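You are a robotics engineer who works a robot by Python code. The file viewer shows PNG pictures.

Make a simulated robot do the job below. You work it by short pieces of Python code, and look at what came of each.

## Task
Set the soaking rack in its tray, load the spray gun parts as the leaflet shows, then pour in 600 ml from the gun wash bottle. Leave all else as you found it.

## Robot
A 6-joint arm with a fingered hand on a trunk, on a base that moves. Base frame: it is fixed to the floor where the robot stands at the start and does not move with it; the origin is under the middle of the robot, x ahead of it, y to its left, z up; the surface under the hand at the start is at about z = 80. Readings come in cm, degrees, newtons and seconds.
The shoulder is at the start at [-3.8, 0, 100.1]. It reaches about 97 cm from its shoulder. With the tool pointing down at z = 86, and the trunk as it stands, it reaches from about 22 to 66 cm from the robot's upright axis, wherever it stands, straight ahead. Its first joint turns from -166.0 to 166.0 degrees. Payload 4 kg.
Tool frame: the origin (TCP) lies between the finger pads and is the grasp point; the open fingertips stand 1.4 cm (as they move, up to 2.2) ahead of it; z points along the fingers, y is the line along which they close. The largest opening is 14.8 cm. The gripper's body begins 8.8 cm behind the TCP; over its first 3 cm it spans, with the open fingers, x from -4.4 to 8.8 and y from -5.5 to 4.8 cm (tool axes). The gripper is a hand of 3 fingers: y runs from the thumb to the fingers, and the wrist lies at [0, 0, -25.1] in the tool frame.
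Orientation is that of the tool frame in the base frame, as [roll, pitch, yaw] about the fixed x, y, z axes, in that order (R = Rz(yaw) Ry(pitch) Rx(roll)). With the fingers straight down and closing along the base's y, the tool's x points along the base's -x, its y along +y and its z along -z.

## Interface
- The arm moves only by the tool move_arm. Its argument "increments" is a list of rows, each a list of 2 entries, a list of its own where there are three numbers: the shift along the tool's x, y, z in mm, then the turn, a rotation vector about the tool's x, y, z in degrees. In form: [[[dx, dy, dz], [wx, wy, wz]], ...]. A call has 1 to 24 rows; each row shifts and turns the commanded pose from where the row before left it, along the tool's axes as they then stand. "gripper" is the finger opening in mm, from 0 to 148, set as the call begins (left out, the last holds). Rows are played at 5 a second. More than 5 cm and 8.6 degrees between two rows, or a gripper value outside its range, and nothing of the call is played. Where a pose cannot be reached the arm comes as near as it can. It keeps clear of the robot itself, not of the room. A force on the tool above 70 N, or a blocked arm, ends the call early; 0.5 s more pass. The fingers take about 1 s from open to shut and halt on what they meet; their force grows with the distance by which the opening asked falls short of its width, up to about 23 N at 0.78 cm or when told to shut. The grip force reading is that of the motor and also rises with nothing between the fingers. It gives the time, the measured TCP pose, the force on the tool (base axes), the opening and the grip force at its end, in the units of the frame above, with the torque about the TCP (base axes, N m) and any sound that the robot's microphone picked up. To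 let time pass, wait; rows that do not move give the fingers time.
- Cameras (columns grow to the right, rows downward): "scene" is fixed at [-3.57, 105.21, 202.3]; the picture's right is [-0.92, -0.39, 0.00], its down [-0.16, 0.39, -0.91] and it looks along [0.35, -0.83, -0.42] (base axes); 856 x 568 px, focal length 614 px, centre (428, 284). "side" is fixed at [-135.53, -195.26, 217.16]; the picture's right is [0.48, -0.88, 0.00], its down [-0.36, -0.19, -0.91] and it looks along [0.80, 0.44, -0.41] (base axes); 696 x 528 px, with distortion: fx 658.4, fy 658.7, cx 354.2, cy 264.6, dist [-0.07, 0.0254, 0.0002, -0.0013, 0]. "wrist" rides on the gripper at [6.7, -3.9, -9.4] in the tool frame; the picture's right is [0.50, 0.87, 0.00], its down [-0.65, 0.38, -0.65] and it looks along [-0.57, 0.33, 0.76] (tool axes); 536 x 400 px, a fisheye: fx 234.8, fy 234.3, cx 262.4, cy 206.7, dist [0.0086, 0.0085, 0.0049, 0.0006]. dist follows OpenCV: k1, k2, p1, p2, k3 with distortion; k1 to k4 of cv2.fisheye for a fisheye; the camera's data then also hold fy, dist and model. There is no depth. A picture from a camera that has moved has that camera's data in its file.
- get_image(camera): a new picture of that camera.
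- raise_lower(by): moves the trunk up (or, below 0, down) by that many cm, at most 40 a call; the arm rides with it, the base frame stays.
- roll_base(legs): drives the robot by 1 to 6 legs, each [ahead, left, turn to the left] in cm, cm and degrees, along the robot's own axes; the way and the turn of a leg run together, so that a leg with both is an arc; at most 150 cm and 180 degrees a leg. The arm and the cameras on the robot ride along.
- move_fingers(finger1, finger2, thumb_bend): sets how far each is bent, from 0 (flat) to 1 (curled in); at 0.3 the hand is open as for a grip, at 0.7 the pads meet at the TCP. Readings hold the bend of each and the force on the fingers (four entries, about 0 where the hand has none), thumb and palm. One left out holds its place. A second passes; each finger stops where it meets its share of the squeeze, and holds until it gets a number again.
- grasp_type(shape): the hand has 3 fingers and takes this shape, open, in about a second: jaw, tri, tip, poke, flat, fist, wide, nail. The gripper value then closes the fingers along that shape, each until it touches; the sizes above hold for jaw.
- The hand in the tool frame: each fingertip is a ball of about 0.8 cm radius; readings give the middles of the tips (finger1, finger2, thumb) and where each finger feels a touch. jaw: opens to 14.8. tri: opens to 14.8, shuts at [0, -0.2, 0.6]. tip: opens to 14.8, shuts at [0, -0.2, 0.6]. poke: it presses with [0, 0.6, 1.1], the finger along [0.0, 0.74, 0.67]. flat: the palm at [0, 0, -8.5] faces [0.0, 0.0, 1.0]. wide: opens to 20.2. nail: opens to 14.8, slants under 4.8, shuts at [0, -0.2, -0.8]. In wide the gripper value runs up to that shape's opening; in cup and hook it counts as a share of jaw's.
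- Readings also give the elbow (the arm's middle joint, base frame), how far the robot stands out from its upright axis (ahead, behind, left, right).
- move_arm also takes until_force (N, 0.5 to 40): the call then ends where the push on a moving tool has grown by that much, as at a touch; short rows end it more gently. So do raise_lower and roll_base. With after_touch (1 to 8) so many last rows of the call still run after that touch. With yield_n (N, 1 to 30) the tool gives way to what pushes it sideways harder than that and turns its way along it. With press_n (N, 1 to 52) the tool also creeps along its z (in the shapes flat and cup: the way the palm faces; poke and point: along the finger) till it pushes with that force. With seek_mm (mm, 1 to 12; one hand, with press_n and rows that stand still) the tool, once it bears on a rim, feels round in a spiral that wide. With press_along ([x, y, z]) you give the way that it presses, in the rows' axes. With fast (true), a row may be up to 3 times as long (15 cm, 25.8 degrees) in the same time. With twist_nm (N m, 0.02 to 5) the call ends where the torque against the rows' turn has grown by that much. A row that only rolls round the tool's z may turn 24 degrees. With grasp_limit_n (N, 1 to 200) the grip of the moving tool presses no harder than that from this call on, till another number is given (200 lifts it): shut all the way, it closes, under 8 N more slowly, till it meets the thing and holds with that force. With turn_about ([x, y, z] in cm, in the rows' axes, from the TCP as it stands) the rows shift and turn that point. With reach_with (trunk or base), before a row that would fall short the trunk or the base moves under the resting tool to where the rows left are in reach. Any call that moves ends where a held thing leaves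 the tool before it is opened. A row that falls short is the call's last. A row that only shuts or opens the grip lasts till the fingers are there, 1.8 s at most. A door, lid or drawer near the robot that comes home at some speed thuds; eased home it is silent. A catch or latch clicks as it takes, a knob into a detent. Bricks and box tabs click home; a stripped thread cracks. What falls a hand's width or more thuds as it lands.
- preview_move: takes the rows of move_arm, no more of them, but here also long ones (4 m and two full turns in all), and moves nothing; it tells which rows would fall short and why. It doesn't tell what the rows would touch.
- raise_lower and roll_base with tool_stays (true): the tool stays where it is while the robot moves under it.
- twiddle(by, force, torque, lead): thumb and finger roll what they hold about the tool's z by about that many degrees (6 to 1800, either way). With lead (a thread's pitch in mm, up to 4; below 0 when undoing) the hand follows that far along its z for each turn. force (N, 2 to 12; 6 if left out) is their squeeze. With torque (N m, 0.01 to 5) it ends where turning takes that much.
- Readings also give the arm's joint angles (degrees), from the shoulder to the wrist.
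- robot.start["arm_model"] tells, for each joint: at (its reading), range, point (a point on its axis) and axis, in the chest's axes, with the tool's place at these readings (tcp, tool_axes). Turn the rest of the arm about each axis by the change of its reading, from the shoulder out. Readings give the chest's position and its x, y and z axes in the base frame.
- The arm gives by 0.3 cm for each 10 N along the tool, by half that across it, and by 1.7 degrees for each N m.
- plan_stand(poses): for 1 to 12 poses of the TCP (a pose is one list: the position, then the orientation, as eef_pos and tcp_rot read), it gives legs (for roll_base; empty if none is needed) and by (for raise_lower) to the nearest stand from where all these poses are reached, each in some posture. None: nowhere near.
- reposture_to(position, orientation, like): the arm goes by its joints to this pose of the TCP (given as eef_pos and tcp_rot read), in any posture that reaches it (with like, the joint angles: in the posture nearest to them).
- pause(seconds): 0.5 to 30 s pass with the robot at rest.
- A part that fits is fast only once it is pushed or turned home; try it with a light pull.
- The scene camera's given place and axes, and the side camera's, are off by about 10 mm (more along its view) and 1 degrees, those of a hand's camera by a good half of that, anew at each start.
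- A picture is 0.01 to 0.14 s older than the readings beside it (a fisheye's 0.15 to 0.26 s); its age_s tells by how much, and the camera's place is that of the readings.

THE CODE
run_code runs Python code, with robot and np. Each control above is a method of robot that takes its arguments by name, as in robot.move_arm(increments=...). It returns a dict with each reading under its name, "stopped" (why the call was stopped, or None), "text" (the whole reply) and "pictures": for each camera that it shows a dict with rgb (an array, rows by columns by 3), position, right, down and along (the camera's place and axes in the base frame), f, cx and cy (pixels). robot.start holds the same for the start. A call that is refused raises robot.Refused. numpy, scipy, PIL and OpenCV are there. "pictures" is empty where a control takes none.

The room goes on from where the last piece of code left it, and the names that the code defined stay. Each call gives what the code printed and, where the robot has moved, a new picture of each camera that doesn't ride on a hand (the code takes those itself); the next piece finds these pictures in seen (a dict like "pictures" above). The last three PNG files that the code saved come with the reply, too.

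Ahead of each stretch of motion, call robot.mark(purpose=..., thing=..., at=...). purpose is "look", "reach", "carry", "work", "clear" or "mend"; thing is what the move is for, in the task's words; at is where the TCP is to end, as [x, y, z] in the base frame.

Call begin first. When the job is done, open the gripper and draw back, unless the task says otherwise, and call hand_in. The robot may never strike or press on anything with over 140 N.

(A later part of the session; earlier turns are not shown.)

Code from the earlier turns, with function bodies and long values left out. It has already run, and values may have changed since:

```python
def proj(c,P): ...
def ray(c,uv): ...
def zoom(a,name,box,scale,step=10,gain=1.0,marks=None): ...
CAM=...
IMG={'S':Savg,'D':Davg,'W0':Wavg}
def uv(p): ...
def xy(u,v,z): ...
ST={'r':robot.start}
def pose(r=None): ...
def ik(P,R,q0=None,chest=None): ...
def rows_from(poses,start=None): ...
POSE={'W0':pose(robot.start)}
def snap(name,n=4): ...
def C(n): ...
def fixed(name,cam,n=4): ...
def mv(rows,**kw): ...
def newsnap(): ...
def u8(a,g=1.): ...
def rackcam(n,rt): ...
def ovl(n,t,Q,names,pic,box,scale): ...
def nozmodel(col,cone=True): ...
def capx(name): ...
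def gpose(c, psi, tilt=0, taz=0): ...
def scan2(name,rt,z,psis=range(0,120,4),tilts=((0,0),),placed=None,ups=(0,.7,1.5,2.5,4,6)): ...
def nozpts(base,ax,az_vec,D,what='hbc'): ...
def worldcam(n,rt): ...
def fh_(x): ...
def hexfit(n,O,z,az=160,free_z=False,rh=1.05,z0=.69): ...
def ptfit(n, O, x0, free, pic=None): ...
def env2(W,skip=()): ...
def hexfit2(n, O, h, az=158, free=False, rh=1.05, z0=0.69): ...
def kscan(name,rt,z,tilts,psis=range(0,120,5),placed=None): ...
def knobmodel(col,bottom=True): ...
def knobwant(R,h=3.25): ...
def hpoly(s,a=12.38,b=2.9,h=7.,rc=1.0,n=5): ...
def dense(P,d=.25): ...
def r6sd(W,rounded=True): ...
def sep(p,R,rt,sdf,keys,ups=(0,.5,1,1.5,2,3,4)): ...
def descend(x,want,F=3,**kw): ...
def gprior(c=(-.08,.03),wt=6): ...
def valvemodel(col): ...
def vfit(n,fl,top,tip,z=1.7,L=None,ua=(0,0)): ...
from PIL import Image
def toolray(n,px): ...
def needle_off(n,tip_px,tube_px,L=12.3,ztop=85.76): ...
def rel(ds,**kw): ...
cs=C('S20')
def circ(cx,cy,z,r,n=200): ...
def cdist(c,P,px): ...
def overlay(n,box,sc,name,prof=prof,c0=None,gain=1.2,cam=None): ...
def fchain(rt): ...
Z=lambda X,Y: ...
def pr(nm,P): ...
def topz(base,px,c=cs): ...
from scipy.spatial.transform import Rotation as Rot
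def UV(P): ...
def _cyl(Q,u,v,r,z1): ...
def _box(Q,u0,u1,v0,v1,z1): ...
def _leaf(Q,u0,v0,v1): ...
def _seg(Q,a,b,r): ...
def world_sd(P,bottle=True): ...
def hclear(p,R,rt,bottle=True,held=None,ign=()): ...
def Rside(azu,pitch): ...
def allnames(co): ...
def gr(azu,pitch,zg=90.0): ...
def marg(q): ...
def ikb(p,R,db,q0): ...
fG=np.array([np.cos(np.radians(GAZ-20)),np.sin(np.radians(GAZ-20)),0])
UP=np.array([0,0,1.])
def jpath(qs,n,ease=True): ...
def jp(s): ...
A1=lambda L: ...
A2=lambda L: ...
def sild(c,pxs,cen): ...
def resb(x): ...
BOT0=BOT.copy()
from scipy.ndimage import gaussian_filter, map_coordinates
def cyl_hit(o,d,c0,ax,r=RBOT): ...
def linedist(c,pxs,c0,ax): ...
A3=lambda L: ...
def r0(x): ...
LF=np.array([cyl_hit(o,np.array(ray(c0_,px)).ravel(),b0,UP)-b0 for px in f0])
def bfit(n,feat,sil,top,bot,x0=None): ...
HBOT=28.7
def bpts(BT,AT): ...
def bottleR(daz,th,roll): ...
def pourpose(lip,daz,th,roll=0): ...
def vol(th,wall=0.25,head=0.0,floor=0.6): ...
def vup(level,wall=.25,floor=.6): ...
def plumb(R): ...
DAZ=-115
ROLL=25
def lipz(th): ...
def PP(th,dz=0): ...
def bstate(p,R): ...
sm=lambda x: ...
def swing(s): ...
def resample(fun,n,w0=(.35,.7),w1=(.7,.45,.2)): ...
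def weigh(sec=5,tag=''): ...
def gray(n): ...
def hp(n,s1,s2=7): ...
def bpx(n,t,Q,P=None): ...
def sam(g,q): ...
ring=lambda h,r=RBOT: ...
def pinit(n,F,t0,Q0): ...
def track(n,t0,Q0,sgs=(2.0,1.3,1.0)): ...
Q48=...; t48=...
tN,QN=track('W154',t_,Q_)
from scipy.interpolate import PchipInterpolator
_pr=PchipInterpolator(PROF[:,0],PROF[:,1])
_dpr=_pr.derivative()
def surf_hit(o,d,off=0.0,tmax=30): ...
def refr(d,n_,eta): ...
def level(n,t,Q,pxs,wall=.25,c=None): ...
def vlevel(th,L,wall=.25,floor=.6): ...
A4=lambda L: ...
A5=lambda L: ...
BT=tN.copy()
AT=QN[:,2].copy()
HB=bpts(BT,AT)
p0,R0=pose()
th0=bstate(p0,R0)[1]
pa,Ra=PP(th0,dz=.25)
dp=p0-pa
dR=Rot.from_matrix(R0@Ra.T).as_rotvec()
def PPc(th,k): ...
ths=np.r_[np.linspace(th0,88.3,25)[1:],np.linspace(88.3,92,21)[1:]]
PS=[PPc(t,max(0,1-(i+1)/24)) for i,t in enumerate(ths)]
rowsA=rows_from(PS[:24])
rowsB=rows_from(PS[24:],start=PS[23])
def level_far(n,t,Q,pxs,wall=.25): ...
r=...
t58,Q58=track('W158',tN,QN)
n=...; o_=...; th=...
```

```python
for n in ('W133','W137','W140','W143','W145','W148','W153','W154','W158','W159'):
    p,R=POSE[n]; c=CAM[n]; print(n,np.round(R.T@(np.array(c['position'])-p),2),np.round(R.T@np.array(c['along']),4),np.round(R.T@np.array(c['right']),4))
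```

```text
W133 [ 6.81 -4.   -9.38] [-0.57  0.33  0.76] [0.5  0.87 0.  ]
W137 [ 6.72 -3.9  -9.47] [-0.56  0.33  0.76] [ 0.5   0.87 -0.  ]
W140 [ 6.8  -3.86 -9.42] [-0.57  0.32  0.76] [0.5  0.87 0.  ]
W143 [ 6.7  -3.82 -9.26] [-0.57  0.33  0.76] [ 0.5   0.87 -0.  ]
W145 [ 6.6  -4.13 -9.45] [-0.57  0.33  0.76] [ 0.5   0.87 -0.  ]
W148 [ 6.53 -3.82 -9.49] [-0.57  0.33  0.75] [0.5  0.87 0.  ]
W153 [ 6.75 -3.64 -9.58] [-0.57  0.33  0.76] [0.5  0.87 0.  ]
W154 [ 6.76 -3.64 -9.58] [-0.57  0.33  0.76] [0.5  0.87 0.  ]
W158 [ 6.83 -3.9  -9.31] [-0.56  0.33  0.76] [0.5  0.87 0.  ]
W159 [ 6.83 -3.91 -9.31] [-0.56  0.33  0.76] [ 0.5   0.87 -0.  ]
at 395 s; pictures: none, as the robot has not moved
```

```python
def camF(n):
    c=C(n); M=np.c_[c['right'],c['down'],c['along']]; U_,_,V_=np.linalg.svd(M); return np.array(c['position']),U_@V_
def carry(n0,t,Q,n1):
    p0,R0=POSE[n0]; o0,M0=camF(n0); o1,M1=camF(n1); p1,R1=POSE[n1]
    tw=o1+M1@M0.T@(p0+R0@t-o0); Qw=M1@M0.T@R0@Q
    return R1.T@(tw-p1),R1.T@Qw
t54,Q54=tN.copy(),QN.copy()
for n,L in (('W158',[(252,555),(320,450),(398,338),(470,235),(560,160),(700,65)]),('W159',[(282,585),(360,470),(437,362),(505,262),(600,185),(700,112),(800,42)])):
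  t_,Q_=track(n,*carry('W154',t54,Q54,n))
  for w in (.2,.25,.3):
    o_,th=level_far(n,t_,Q_,A5(L),w); print(n,w,np.round(o_[:,1],2).tolist(),round(th,2),[round(vlevel(th,L_,w)) for L_ in o_[:,1]],'V0',round(vup(20.1,w)),'lip',round(HBOT*np.cos(np.radians(th))-(1.13-w)*np.sin(np.radians(th)),2))
t59,Q59=t_,Q_
# cross-check of far-edge against near-edge reading in W154 / W153
for n,L in (('W154',[(352,197),(400,165),(440,135),(560,62),(650,10)]),('W153',[(325,172),(400,122),(480,68),(560,12)])):
    o_,th=level_far(n,t54,Q54,A5(L)); print(n,np.round(o_,2).tolist(),[round(vlevel(th,L_)) for L_ in o_[:,1]])
```

```text
W158 corr 0.92 base [-10.29  -1.69  -0.83] axis [ 0.99  0.03 -0.1 ] tilt 93.25 mouth [ 48.41 -14.13  89.61]
W158 0.2 [-1.53, -1.55, -1.6, -1.58, -1.73, -1.81] 93.25 [283, 280, 272, 276, 251, 239] V0 773 lip -2.56
W158 0.25 [-1.49, -1.51, -1.56, -1.54, -1.7, -1.78] 93.25 [278, 275, 268, 271, 247, 235] V0 752 lip -2.51
W158 0.3 [-1.45, -1.47, -1.52, -1.49, -1.66, -1.74] 93.25 [274, 270, 263, 267, 243, 230] V0 730 lip -2.46
W159 corr 0.92 base [-10.3   -1.69  -0.82] axis [ 0.99  0.03 -0.1 ] tilt 93.21 mouth [ 48.4  -14.13  89.64]
W159 0.2 [-2.1, -2.13, -2.17, -2.11, -2.25, -2.2, -2.2] 93.21 [194, 190, 185, 193, 174, 180, 181] V0 773 lip -2.53
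W159 0.25 [-2.07, -2.1, -2.13, -2.07, -2.21, -2.17, -2.17] 93.21 [190, 186, 181, 190, 170, 176, 177] V0 752 lip -2.48
W159 0.3 [-2.03, -2.06, -2.09, -2.03, -2.17, -2.14, -2.13] 93.21 [186, 183, 178, 187, 167, 172, 172] V0 730 lip -2.43
W154 [[17.33, 3.16], [17.89, 2.98], [18.4, 2.92], [19.73, 2.76], [20.68, 2.75]] [651, 626, 617, 595, 595]
W153 [[17.46, 3.72], [18.29, 3.43], [19.21, 3.29], [20.07, 3.34]] [722, 688, 671, 677]
at 395 s; pictures: none, as the robot has not moved
```

```python
snap('W160',6); fixed('S29','scene',n=10); fixed('D29','side',n=10)
t60,Q60=track('W160',*carry('W159',t59,Q59,'W160'))
def silpts(n,t,Q):
    c=C(n); p,R=POSE[n]; Qw=R@Q; tw=p+R@t; o=Qw.T@(np.array(c['position'])-tw); out=[]
    for h in np.arange(1,26,.7):
        r=float(_pr(h)); dr=float(_dpr(h)); D=np.hypot(*o[:2]); k=(r+dr*(o[2]-h))/D
        if abs(k)<1:
            for sg in (1,-1):
                a=np.arctan2(o[1],o[0])+sg*np.arccos(k); out.append((r*np.cos(a),r*np.sin(a),h))
    return np.array(out)
mk=np.vstack([bpx('W160',t60,Q60,P) for P in (LF,ring(15.99),silpts('W160',t60,Q60))])
zoom(IMG['W160'],'z1.png',(130,0,500,330),4,20,1.0,marks=[m for m in mk])
p,R=POSE['W160']; Qw=R@Q60; tw=p+R@t60
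def levelline(L,h0,h1,wall=.25):
    out=[]; g=Qw[2]
    for h in np.arange(h0,h1,.8):
        r=float(_pr(h))-wall; k=(L-g[2]*h)/(r*np.hypot(*g[:2]))
        if abs(k)<1:
            for sg in (1,-1):
                a=np.arctan2(g[1],g[0])+sg*np.arccos(k); out.append(tw+Qw@np.array([r*np.cos(a),r*np.sin(a),h]))
    return np.array(out)
mk=np.vstack([proj(cs,levelline(-2.12,.7,5)),proj(cs,tw+ring(0.2,3.75)[::3]@Qw.T)])
zoom(IMG['S29'],'z2.png',(360,418,410,465),20,5,1.4,marks=[m for m in mk])
zoom(IMG['S29'],'z3.png',(360,418,410,465),20,5,1.4)
```

```text
W160 corr 0.921 base [-10.3   -1.68  -0.82] axis [ 0.99  0.03 -0.1 ] tilt 93.18 mouth [ 48.4  -14.13  89.65]
at 400 s; pictures: z1.png, z2.png, z3.png
```

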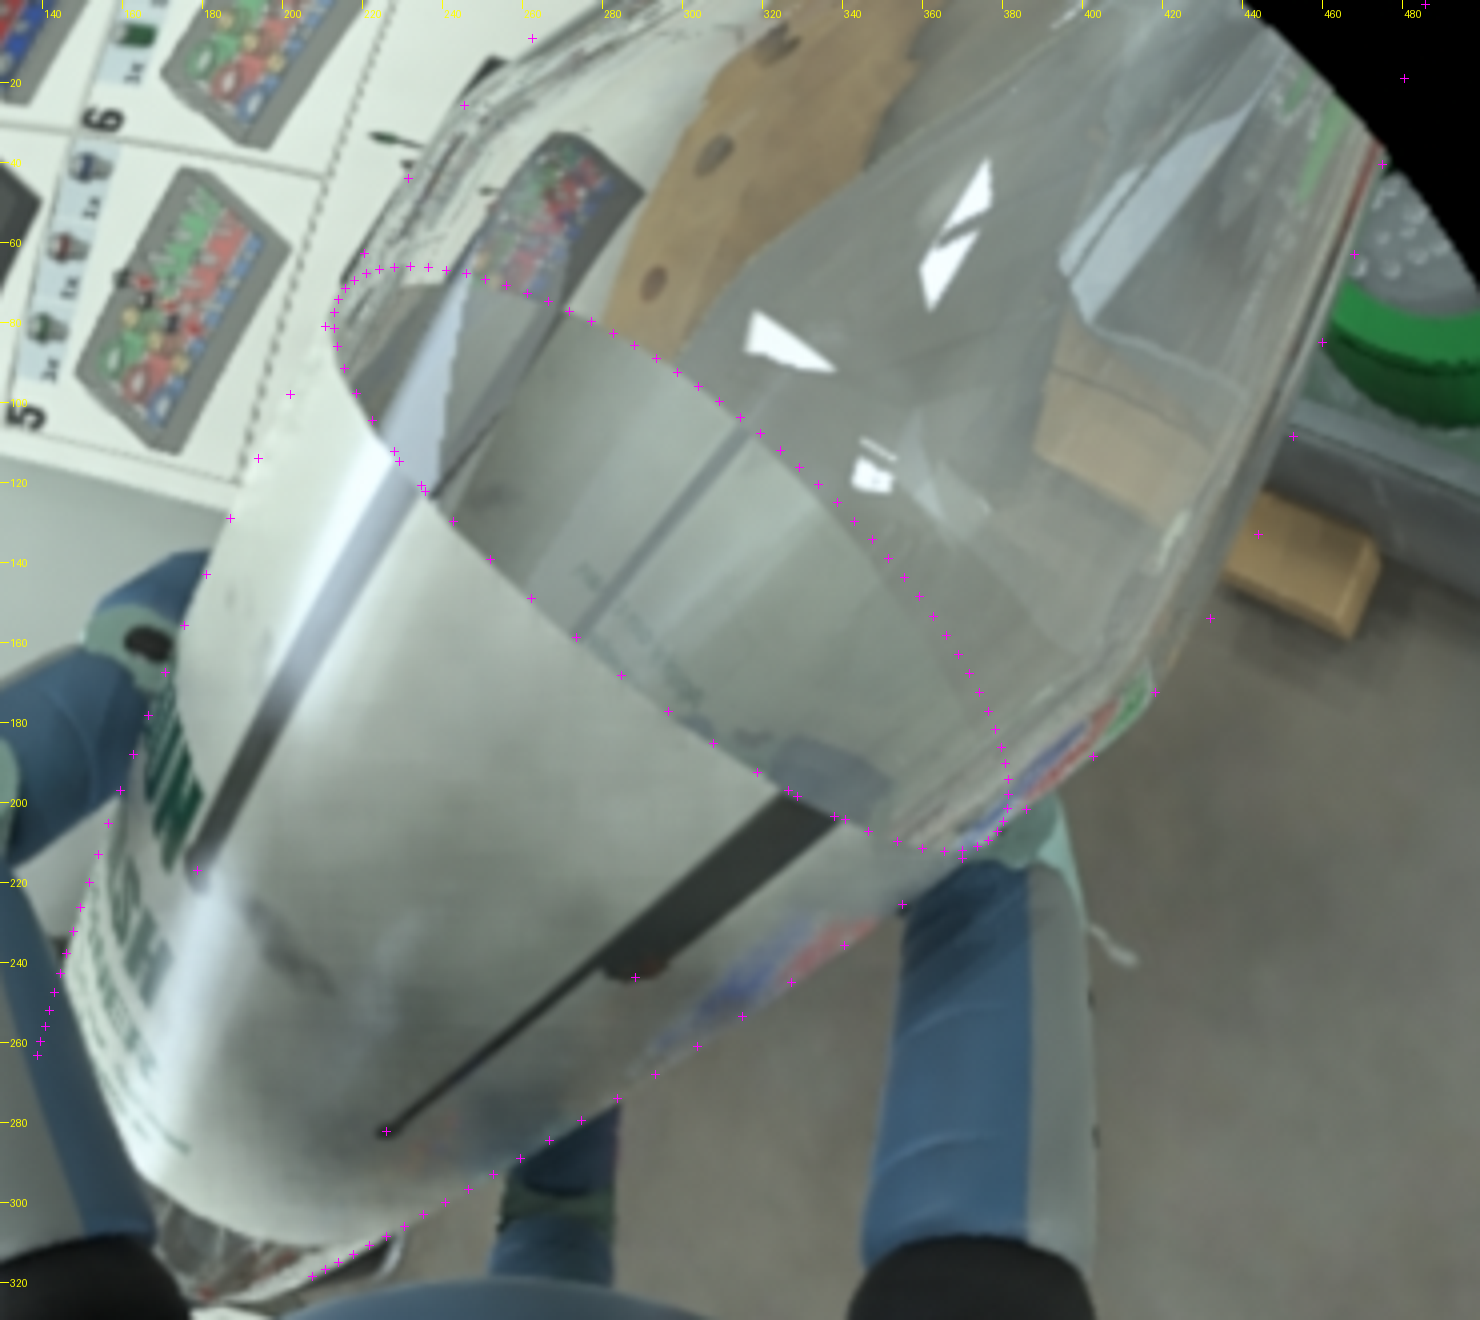

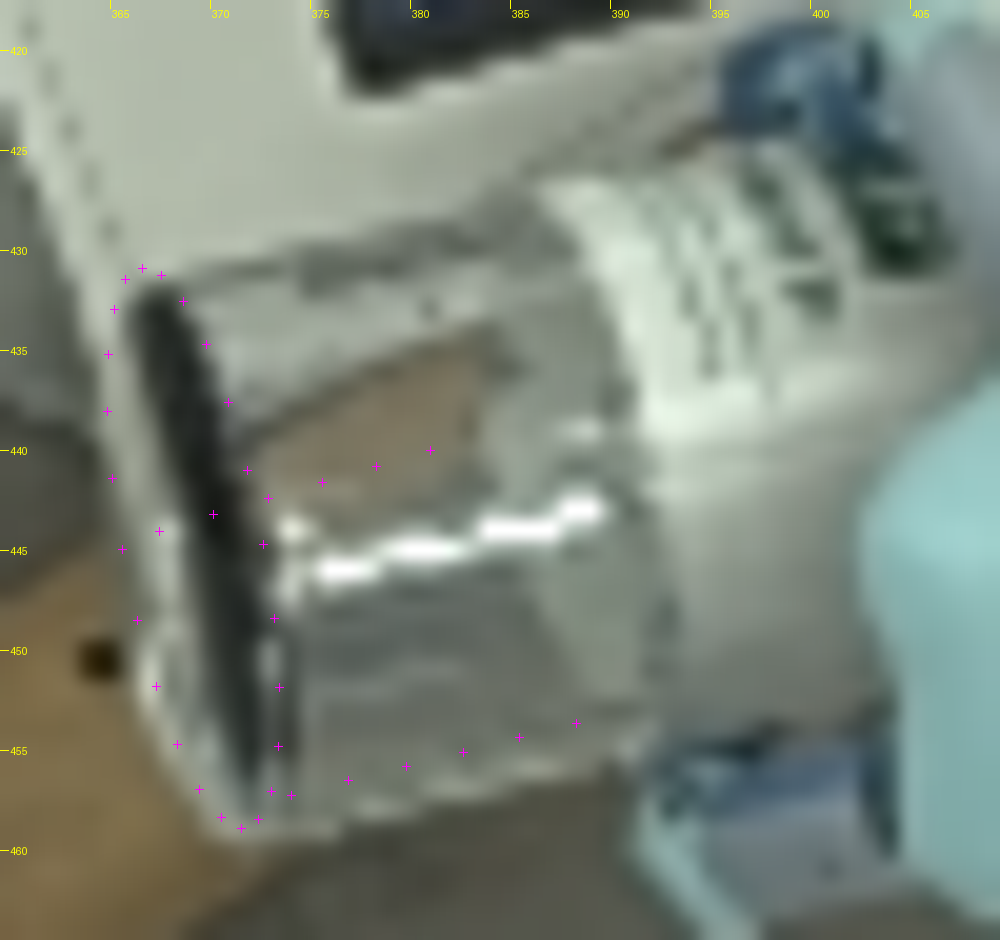

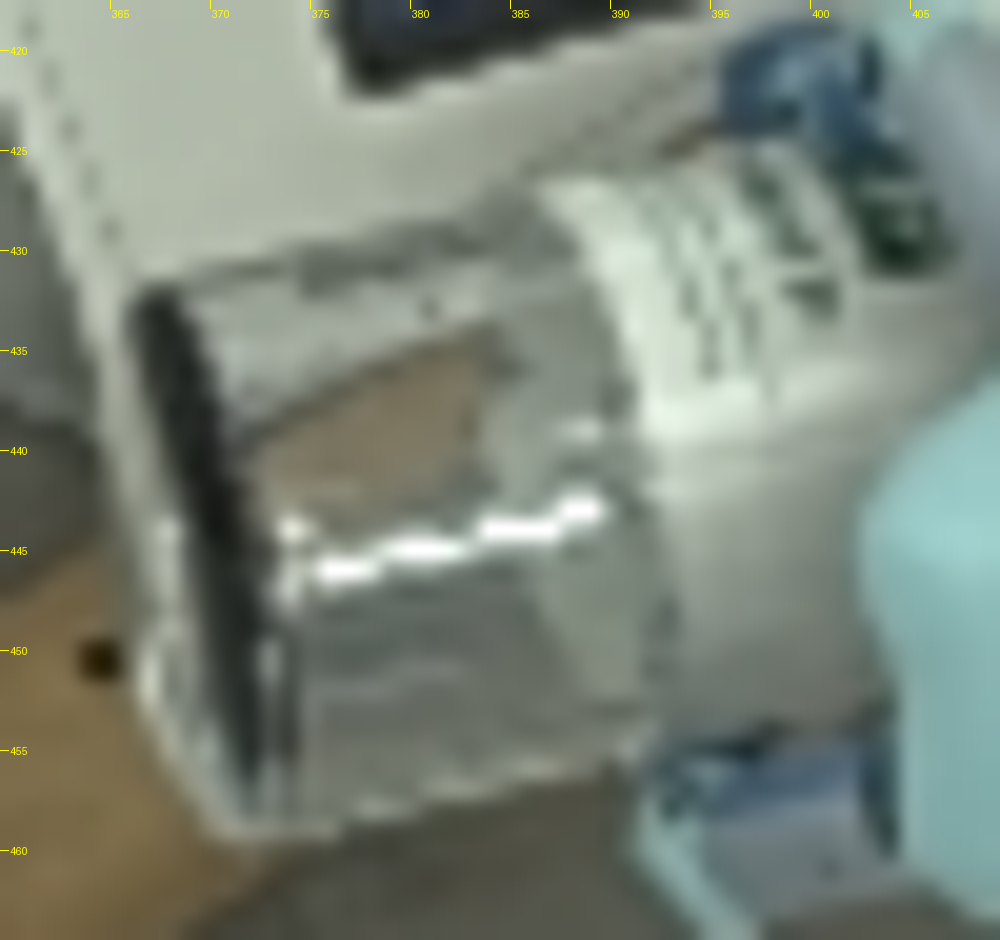

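```python
r=weigh(6,'93')
def impact_img(n,t,Q,side,h0,h1,name,s=120):
    c=C(n); p,R=POSE[n]; Qw=R@Q; tw=p+R@t; o=Qw.T@(np.array(c['position'])-tw); D=np.hypot(*o[:2]); a0=np.arctan2(o[1],o[0])
    B,Hh=np.meshgrid(np.arange(2.6,4.2,1/s),np.arange(h1,h0,-1/s)); a=a0+side*np.arccos(B/D)
    P=np.stack([B*np.cos(a),B*np.sin(a),Hh],-1).reshape(-1,3); q=proj(c,tw+P@Qw.T)
    im=np.stack([map_coordinates(np.asarray(IMG[n],float)[...,k],[q[:,1],q[:,0]],order=3) for k in range(3)],-1).reshape(*B.shape,3)
    im=np.clip(im,0,255).astype(np.uint8)
    for b in (3.0,3.5,4.0): im[:8,int((b-2.6)*s)]=(255,0,255); im[-8:,int((b-2.6)*s)]=(255,0,255)
    return Image.fromarray(im).resize((im.shape[1]*2,im.shape[0]*2),Image.BICUBIC)
ims=[impact_img('W160',t60,Q60,1,15.3,19,''),impact_img('W160',t60,Q60,-1,15.3,19,''),impact_img('W154',t54,Q54,-1,15.3,19,''),impact_img('W154',t54,Q54,1,15.3,19,'')]
S_=Image.new('RGB',(sum(i.width+10 for i in ims),ims[0].height)); x=0
for i in ims: S_.paste(i,(x,0)); x+=i.width+10
S_.save('z1.png')
zoom(IMG['W137'],'z2.png',(235,30,320,115),12,10,1.0)
```

```text
93 t 407.9 tilt 92.67 mean F [0.02, 0.0, -5.1] T [-0.01, -0.09, 0.0] mouth [ 48.   -13.92  89.66] ff [21.7, 16.7, 0.1, 0.0, 33.6, 0.1] touch [[3.17, 2.52, -1.9], [-3.42, 2.45, -1.16], [0.05, -4.67, -0.28]]
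at 408 s; pictures: scene, side, z1.png, z2.png
```

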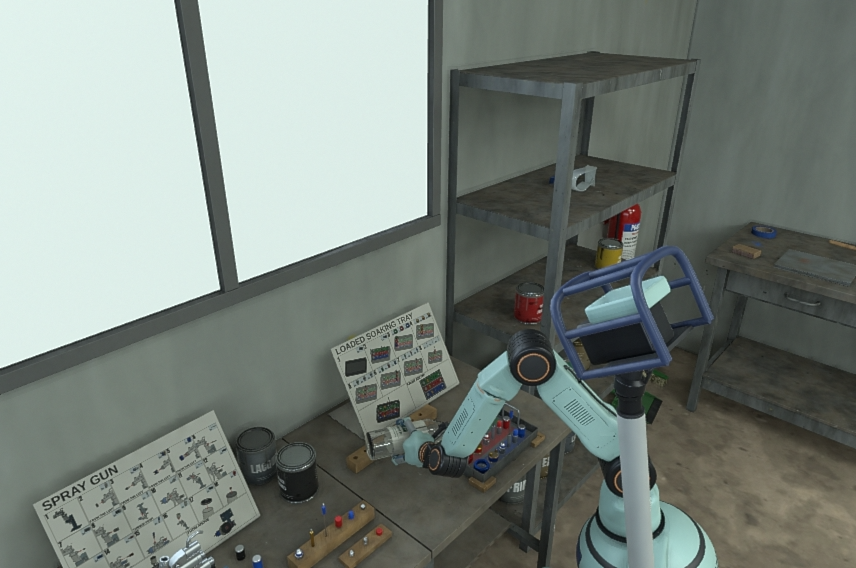

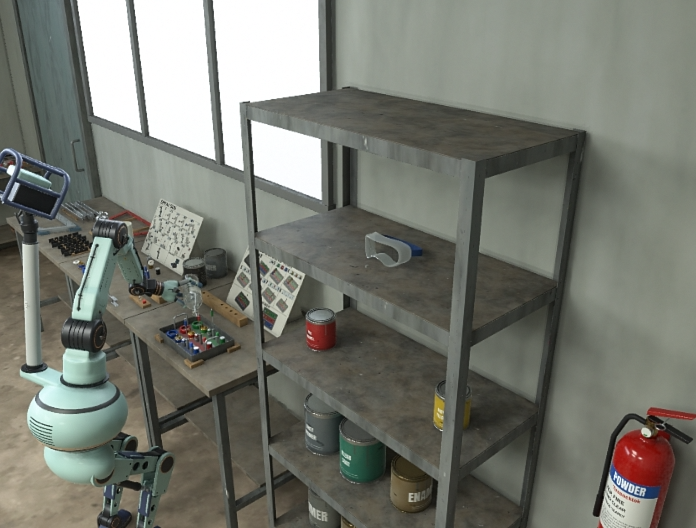

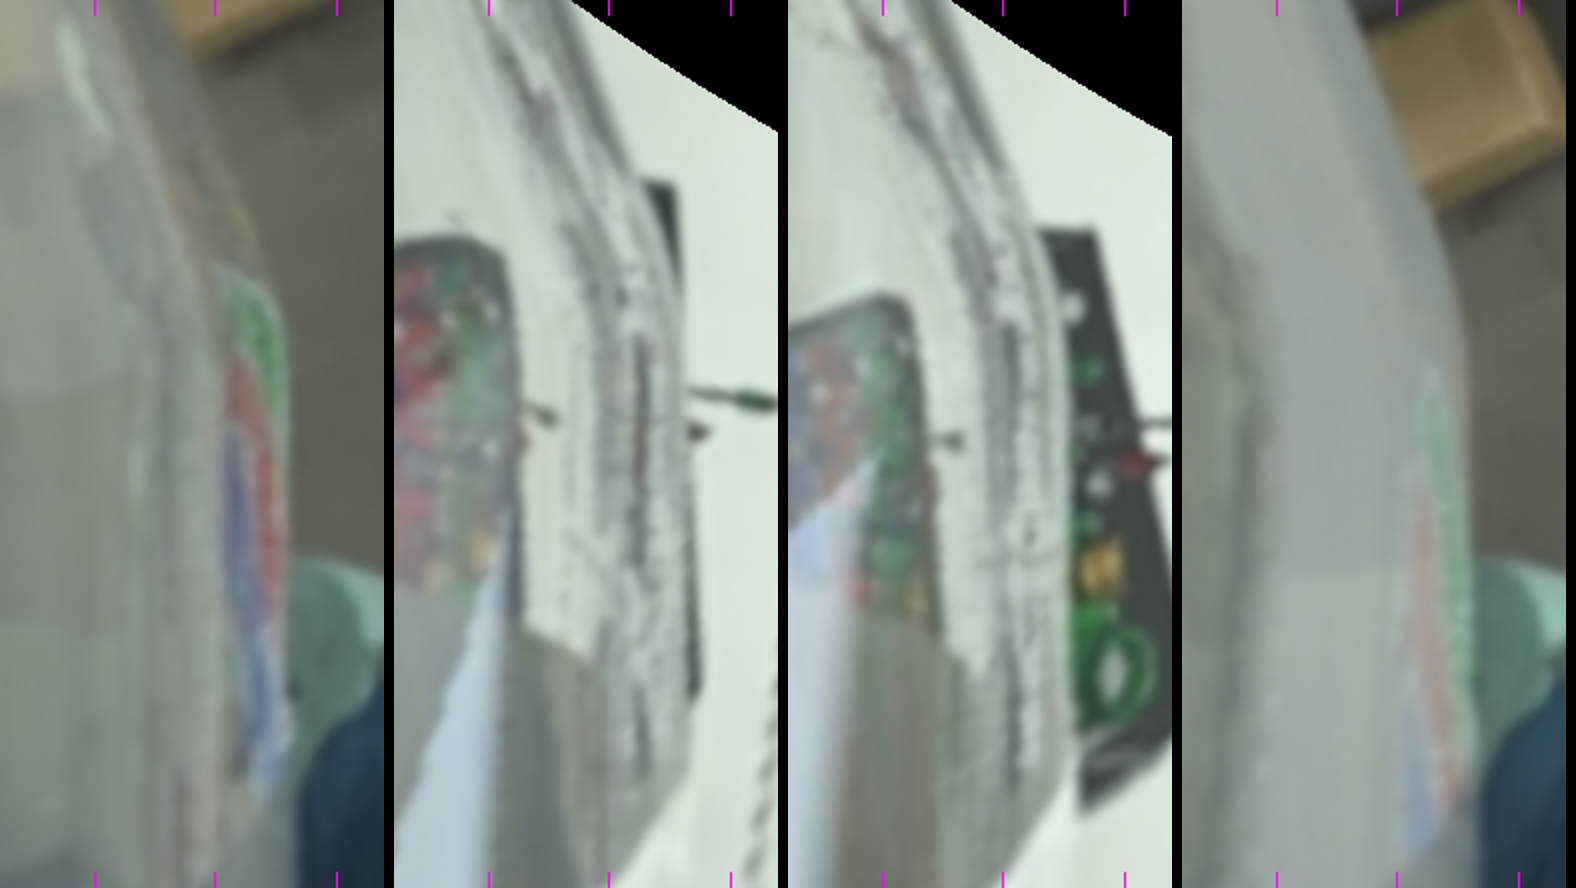

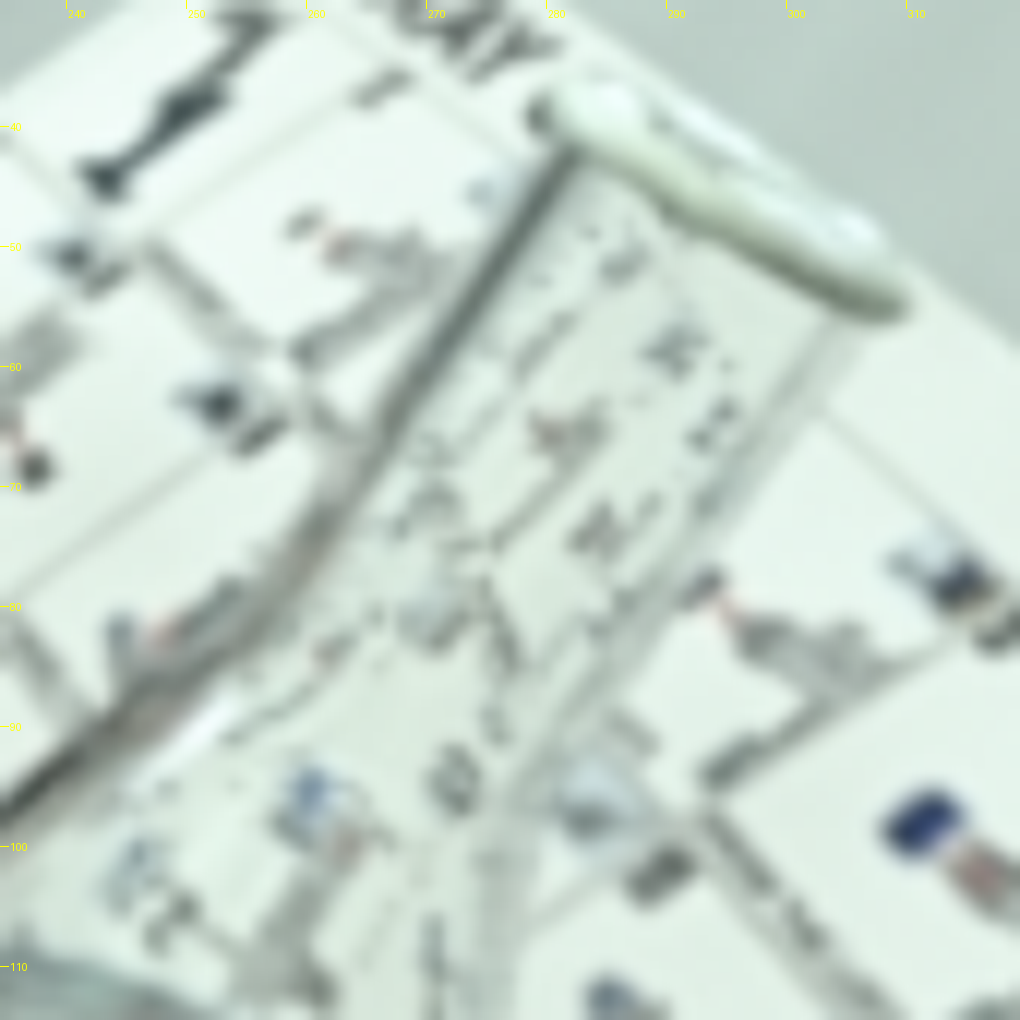

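```python
n=newsnap(); print(n, ST['r']['clock'])
PROF=np.array([(0,3.72),(0.4,3.8),(17,3.8),(17.6,3.79),(18.2,3.63),(19,3.33),(20.45,2.72),(21.8,2.17),(23.3,1.55),(24.4,1.23),(25,1.15),(28.2,1.12),(28.4,1.35),(28.7,1.35)])
_pr=PchipInterpolator(PROF[:,0],PROF[:,1]); _dpr=_pr.derivative()
t61,Q61=track(n,*carry('W160',t60,Q60,n))
print('V0 upright',round(vup(20.1,.3)))
o_,th=level('W148',t48,Q48,A4([(345,408),(420,402),(520,387),(600,370),(650,352),(760,287),(870,215),(960,150)]),.3); print('V0 tilted',np.round(o_[:,1],2),[round(vlevel(th,L,.3)) for L in o_[:,1]])
for m_,t_,Q_,L in (('W154',t54,Q54,[(590,803),(660,752),(750,682),(820,612),(880,520),(930,430),(990,320)]),):
    o_,th=level(m_,t_,Q_,A5(L),.3); print(m_,'near',np.round(o_[:,1],2),[round(vlevel(th,L_,.3)) for L_ in o_[:,1]])
o_,th=level_far('W154',t54,Q54,A5([(352,197),(400,165),(440,135),(560,62),(650,10)]),.3); print('W154 far',np.round(o_[:,1],2),[round(vlevel(th,L_,.3)) for L_ in o_[:,1]])
o_,th=level_far('W159',t59,Q59,A5([(282,585),(360,470),(437,362),(505,262),(600,185),(700,112),(800,42)]),.3); print('W159 far',np.round(o_[:,1],2),[round(vlevel(th,L_,.3)) for L_ in o_[:,1]])
zoom(IMG[n],'z2.png',(190,0,536,260),4,20,1.0)
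```

```text
W165 407.9
W165 corr 0.921 base [-10.3   -1.69  -0.82] axis [ 0.99  0.03 -0.1 ] tilt 93.22 mouth [ 48.41 -14.13  89.64]
V0 upright 729
V0 tilted [10.32 10.34 10.35 10.36 10.38 10.4  10.4  10.37] [727, 727, 728, 728, 729, 730, 730, 729]
W154 near [3.06 3.07 3.1  3.14 3.15 3.16 3.14] [619, 620, 624, 629, 632, 633, 629]
W154 far [3.2  3.02 2.99 2.87 2.82] [637, 614, 610, 594, 587]
W159 far [-2.03 -2.06 -2.09 -2.06 -2.11 -2.11 -2.11] [185, 182, 177, 181, 175, 175, 174]
at 410 s; pictures: z2.png
```

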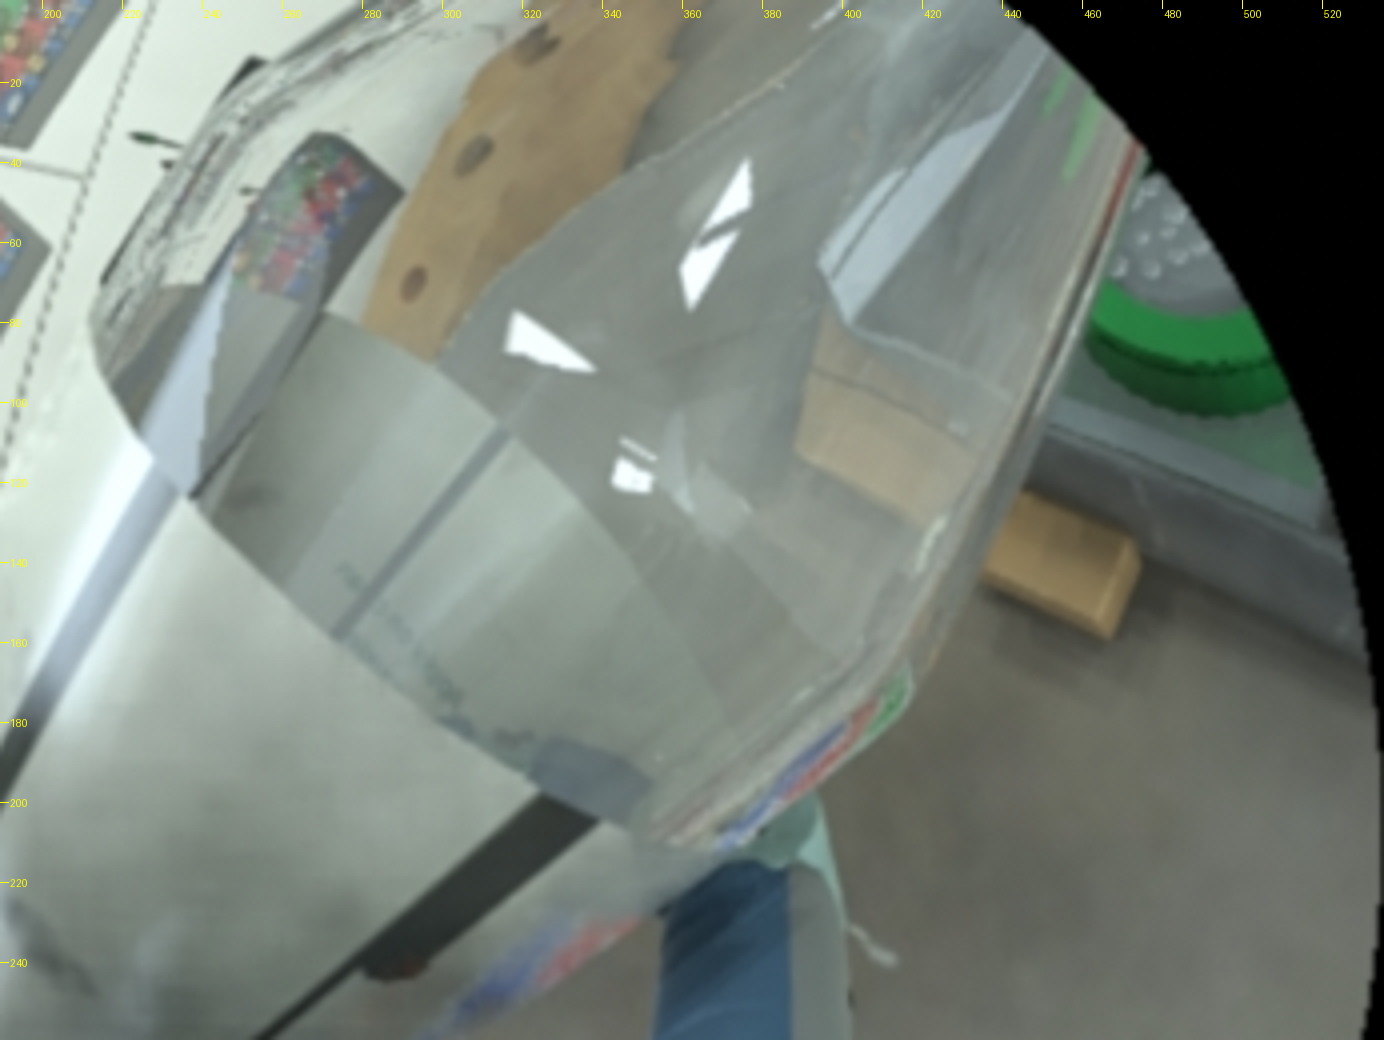

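```python
def vret(th,head=.36): return vlevel(th,HBOT*np.cos(np.radians(th))-.83*np.sin(np.radians(th))+head,.3)
print([(t,round(vret(t))) for t in (93.2,93.8,94.2,94.4,94.6,95)])
def tiltby(dths,dzs=None):
    p,R=pose(); a=R@AT; k=np.cross(UP,a); k/=np.linalg.norm(k); lip=p+R@(BT+AT*HBOT); out=[]
    for i,d in enumerate(dths):
        Q=Rot.from_rotvec(k*np.radians(d)).as_matrix(); out.append((lip+Q@(p-lip)+UP*(0 if dzs is None else dzs[i]),Q@R))
    return out
PS=tiltby([.3,.6,.9,1.2]); rows=rows_from(PS)
robot.mark(purpose='work',thing='gun wash bottle (pour 600 ml into the tray)',at=[float(x) for x in PS[-1][0]])
r=mv(rows)
r=weigh(6,'94.4'); r=weigh(6,'94.4')
n=newsnap(); print(n); t62,Q62=track(n,*carry('W160',t60,Q60,n))
zoom(IMG[n],'z2.png',(190,0,536,260),4,20,1.0)
```

```text
[(93.2, 180), (93.8, 156), (94.2, 141), (94.4, 134), (94.6, 126), (95, 112)]
t 411.6 pos [ 54.48 -17.59  89.15] uv [57.21  2.1 ] psi 244.5 zax [0.735, -0.537, -0.415] F [-0.1, -0.3, -4.7] T [0.02, -0.05, -0.02] w 6.41 gf 23.4 ff [21.7, 16.7, 0.1, 0.0, 33.7, 0.0] q [-20.0, 23.6, 0.0, 119.4, 69.1, -56.5, 156.9] STOP: None
   > touch: [[3.22, 2.49, -1.93], [-3.45, 2.41, -1.19], [0.02, -4.77, -0.35]]
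   > joints allow a turn about the tool's z of: [10.0, -330.0]
   > stops so far: 1
94.4 t 417.6 tilt 93.73 mean F [-0.01, -0.03, -4.98] T [-0.03, -0.1, -0.02] mouth [ 48.01 -14.09  89.82] ff [21.7, 16.8, 0.0, 0.0, 33.8, 0.0] touch [[3.14, 2.48, -1.88], [-3.39, 2.44, -1.14], [-0.05, -4.72, -0.36]]
94.4 t 423.6 tilt 93.73 mean F [-0.02, -0.05, -4.89] T [0.0, -0.11, -0.02] mouth [ 48.01 -14.09  89.82] ff [21.5, 16.7, 0.1, 0.0, 33.8, 0.0] touch [[3.18, 2.62, -1.93], [-3.42, 2.4, -1.15], [0.01, -4.73, -0.25]]
W166
W166 corr 0.914 base [-10.51  -1.51  -0.98] axis [ 0.99  0.03 -0.1 ] tilt 94.29 mouth [ 48.35 -14.06  89.71]
at 424 s; pictures: scene, side, z2.png
```

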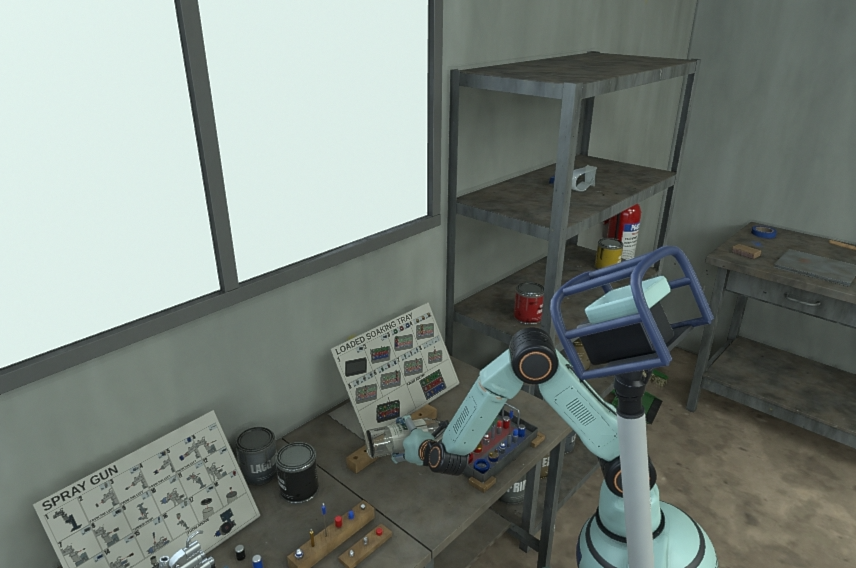

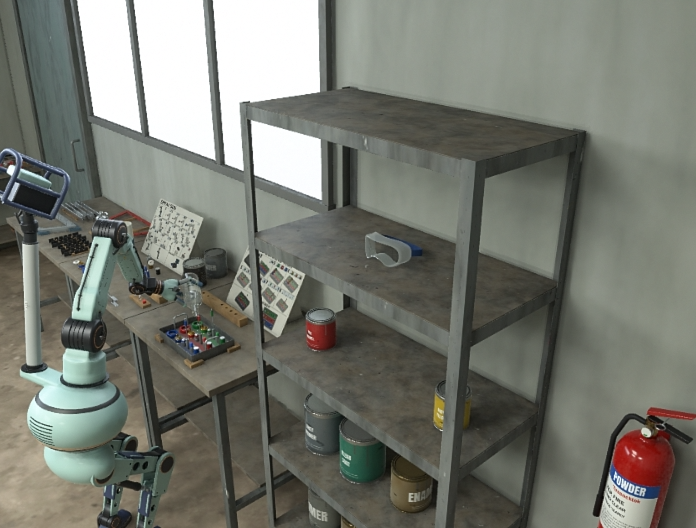

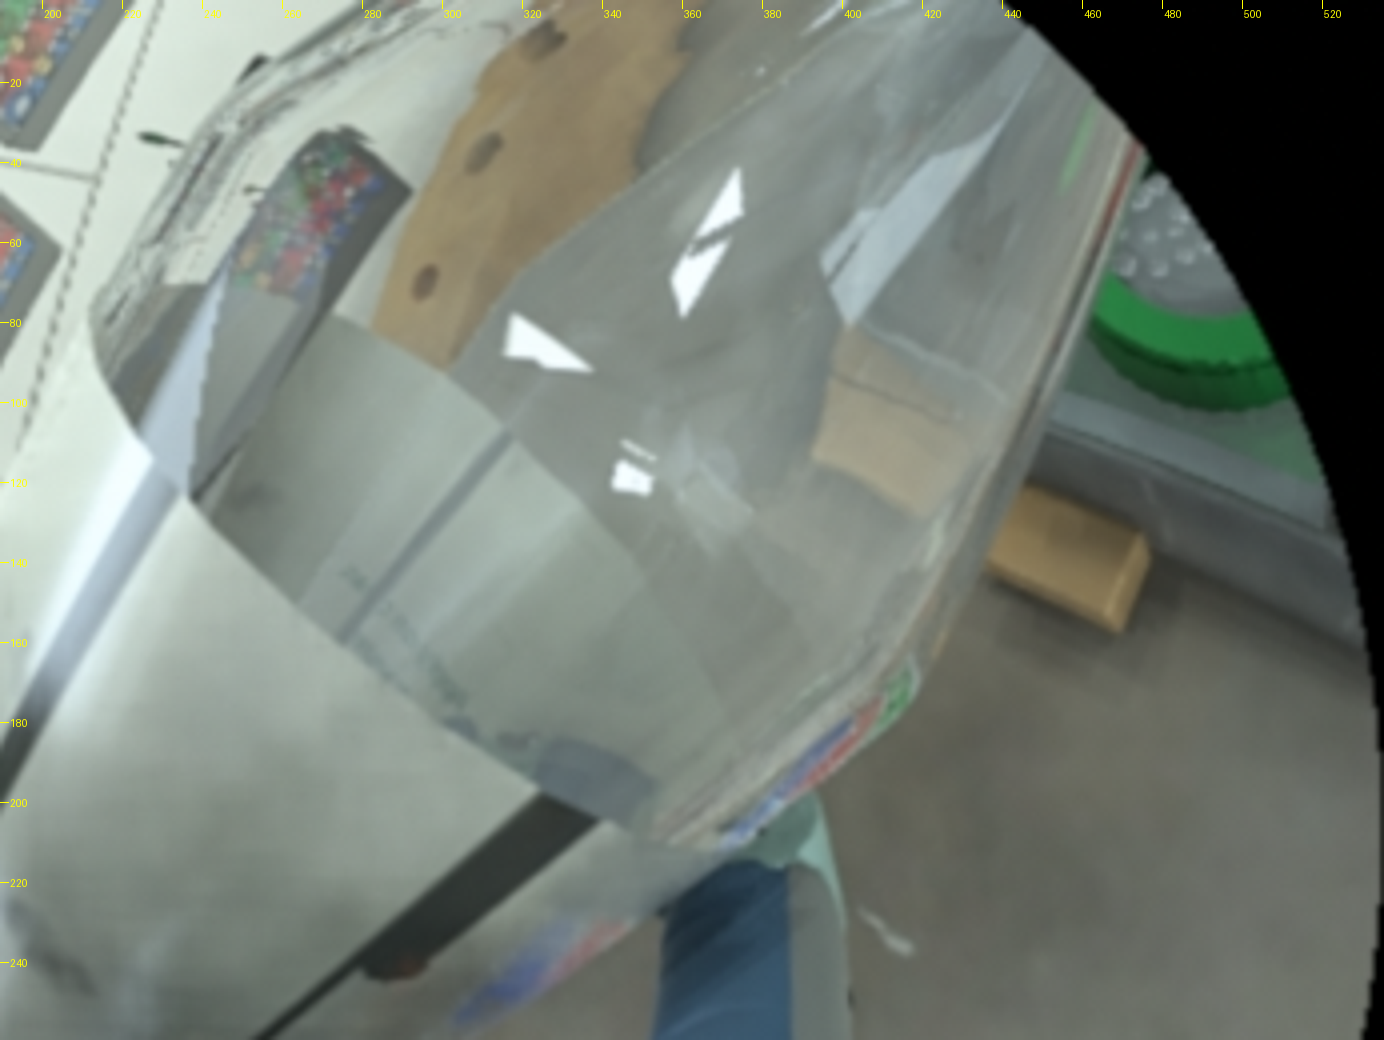

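```python
o_,th=level_far('W166',t62,Q62,A5([(298,598),(375,482),(449,368),(520,272),(600,208),(700,130),(800,52)]),.3); print('W166 far',round(th,2),np.round(o_[:,1],2),[round(vlevel(th,L_,.3)) for L_ in o_[:,1]])
fixed('D30','side',n=2); zoom(IMG['D30'],'z1.png',(140,275,245,375),8,10,1.1)
```

```text
W166 far 94.29 [-2.57 -2.6  -2.59 -2.64 -2.7  -2.66 -2.62] [144, 139, 141, 135, 127, 131, 137]
at 426 s; pictures: z1.png
```

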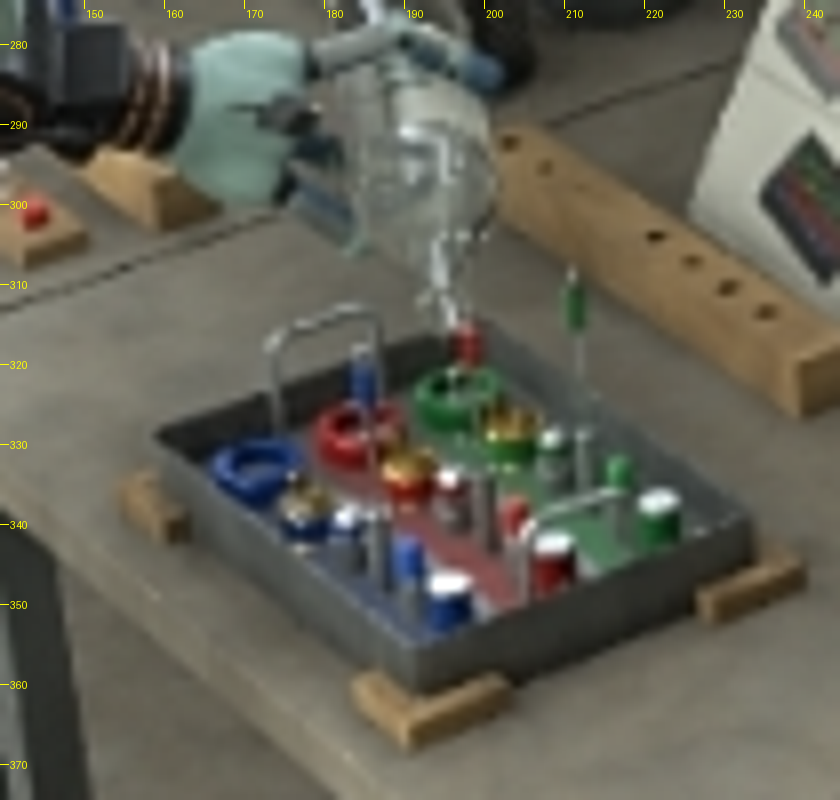

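```python
BT=t62.copy(); AT=Q62[:,2].copy(); QT=Q62.copy(); HB=bpts(BT,AT)
p0,R0=pose(); th0=bstate(p0,R0)[1]; pa,Ra=PP(th0,dz=.25); dp=p0-pa; dR=Rot.from_matrix(R0@Ra.T).as_rotvec(); print(th0,np.round(dp,2),np.round(np.degrees(dR),2))
ths=[92.5,89,84.5,79.5,74.5,70,66.5,64.5]
PS1=[(lambda pr_:(pr_[0]+UP*min(1.0,.3*(i+1)),pr_[1]))(PPc(t,1-(i+1)/8)) for i,t in enumerate(ths)]
print([hclear(p,R,5.5,False,HB)[0] for p,R in PS1])
RH=QT.T; bH=np.r_[BOT0,80.15]; pH=bH-RH@BT; print('home TCP',pH,np.round(RH[:,2],2),hclear(pH,RH,5.5,False,HB,ign=('bench',))[:3],hclear(pH,RH,8.2)[:4])
pS,RS=PS1[-1]; mS,thS=bstate(pS,RS); mH=bH+UP*(10.5+7.5)-1.0*fG
dH=min(np.arange(-40,30,.25),key=lambda d:Rot.from_matrix(bottleR(d,0,ROLL)[0].T@RH).magnitude()); print(dH)
uS=UV(mS)[0]; uH=UV(mH)[0]
ctrl=np.array([uS,[uS[0]+2,8,100],[57,27,110],[59,35,104],uH])
def bez(P,s):
    P=np.array(P,float)
    while len(P)>1: P=P[:-1]*(1-s)+P[1:]*s
    return P[0]
def back(s):
    k=np.clip(s/.9,0,1)
    R=bottleR(DAZ+(dH-DAZ)*sm(k*.5+.5*k**1.2)**.9,thS*(1-np.clip(s/.6,0,1))**1.7,ROLL)[0]
    return np.array(xy(*bez(ctrl,s)))-R@(BT+AT*10.5),R
PS2=resample(back,24); q=ik(*PS1[-1])[0]
for p,R in PS2:
    q,e=ik(p,R,q0=q); print(np.round(uv(p),1),round(bstate(p,R)[1]),np.round(q),hclear(p,R,5.5,False,HB)[:2])
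```

```text
94.28720004307729 [ 0.08  0.07 -0.09] [0.   0.   0.49]
[(2.18, 'handle-7', 'held'), (2.26, 'handle-7', 'held'), (2.52, 'handle-7', 'held'), (2.64, 'tray', '10'), (2.59, 'block', 'held'), (2.66, 'block', 'held'), (2.83, 'block', 'held'), (2.98, 'block', 'held')]
home TCP [75.84 18.5  90.54] [ 0.72  0.68 -0.1 ] [(1.97, 'can1', 'palm'), (2.18, 'knobs', 'held'), (3.16, 'dneedle', 'palm')] [(-0.28, 'bottle', '12'), (1.97, 'can1', 'palm'), (2.39, 'leaf2', '20'), (2.43, 'bench', '20')]
-1.25
load 0.85
[56.3  0.4 90.4] 62 [-23.  26. 112.  89. -64. 114.] [(3.06, 'block', 'held'), (3.84, 'bench', 'held')]
[56.5  1.2 91.4] 57 [-24.  26. 109.  91. -67. 106.] [(3.33, 'block', 'held'), (4.17, 'bench', 'held')]
[56.7  2.5 93. ] 50 [-25.  26. 106.  93. -69.  96.] [(3.91, 'block', 'held'), (4.81, 'bench', 'held')]
[57.   4.  94.5] 43 [-26.  27. 104.  93. -71.  87.] [(4.65, 'block', 'held'), (5.6, 'bench', 'held')]
[57.3  5.6 95.9] 37 [-28.  27. 102.  92. -72.  80.] [(5.46, 'block', 'held'), (6.48, 'bench', 'held')]
[57.6  7.4 97.3] 32 [-29.  26. 101.  90. -72.  73.] [(6.28, 'block', 'held'), (7.41, 'bench', 'held')]
[57.9  9.2 98.5] 27 [-30.  26. 101.  86. -72.  68.] [(7.06, 'block', 'held'), (7.91, 'dnoz', 'held')]
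[58.2 11.1 99.7] 22 [-31.  25. 102.  82. -70.  63.] [(7.72, 'dnoz', 'held'), (7.86, 'block', 'held')]
[ 58.6  13.  100.7] 18 [-31.  24. 103.  78. -68.  60.] [(7.73, 'dnoz', 'held'), (8.64, 'can1', 'held')]
[ 58.9  15.  101.6] 14 [-31.  24. 104.  72. -66.  57.] [(7.87, 'dnoz', 'held'), (8.14, 'can1', 'held')]
[ 59.2  16.9 102.3] 11 [-31.  23. 105.  66. -63.  56.] [(7.5, 'can1', 'held'), (8.09, 'dnoz', 'held')]
[ 59.5  18.9 103. ] 8 [-30.  22. 105.  60. -59.  56.] [(6.92, 'can1', 'held'), (8.36, 'dnoz', 'held')]
[ 59.8  20.9 103.5] 5 [-29.  22. 106.  52. -55.  57.] [(6.23, 'can1', 'held'), (8.64, 'dnoz', 'held')]
[ 60.1  22.9 103.9] 3 [-28.  21. 106.  43. -51.  59.] [(5.66, 'can1', 'held'), (8.51, 'dneedle', 'held')]
[ 60.4  25.  104.2] 1 [-26.  22. 106.  33. -48.  63.] [(5.03, 'can1', 'held'), (7.48, 'dneedle', 'held')]
[ 60.6  27.1 104.3] 0 [-24.  22. 104.  21. -44.  70.] [(4.59, 'can1', 'held'), (6.46, 'dneedle', 'held')]
[ 60.9  29.2 104.2] 0 [-22.  24. 102.   8. -41.  79.] [(4.34, 'can1', 'held'), (5.45, 'dneedle', 'held')]
[ 61.2  31.4 104. ] 0 [-20.  26.  98.  -7. -39.  89.] [(4.16, 'can1', 'held'), (4.64, 'dneedle', 'held')]
[ 61.5  33.7 103.4] 0 [-18.  29.  93. -22. -38. 101.] [(4.1, 'can1', 'held'), (4.27, 'dneedle', 'held')]
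[ 62.   36.3 102.5] 0 [-17.  33.  86. -37. -38. 113.] [(4.37, 'can1', 'held'), (4.65, 'dneedle', 'held')]
[ 62.8  39.2 100.8] 0 [-17.  39.  77. -46. -39. 121.] [(4.81, 'can1', '22'), (5.9, 'dneedle', 'held')]
[63.6 41.  99.4] 0 [-17.  43.  72. -46. -37. 121.] [(4.23, 'can1', '22'), (5.03, 'dneedle', 'palm')]
[64.1 42.  98.5] 0 [-18.  46.  69. -47. -36. 122.] [(4.12, 'can1', '22'), (4.58, 'dneedle', 'palm')]
[64.4 42.5 98. ] 0 [-18.  47.  67. -47. -36. 122.] [(4.07, 'knobs', 'held'), (4.15, 'can1', '22')]
at 426 s; pictures: none, as the robot has not moved
```

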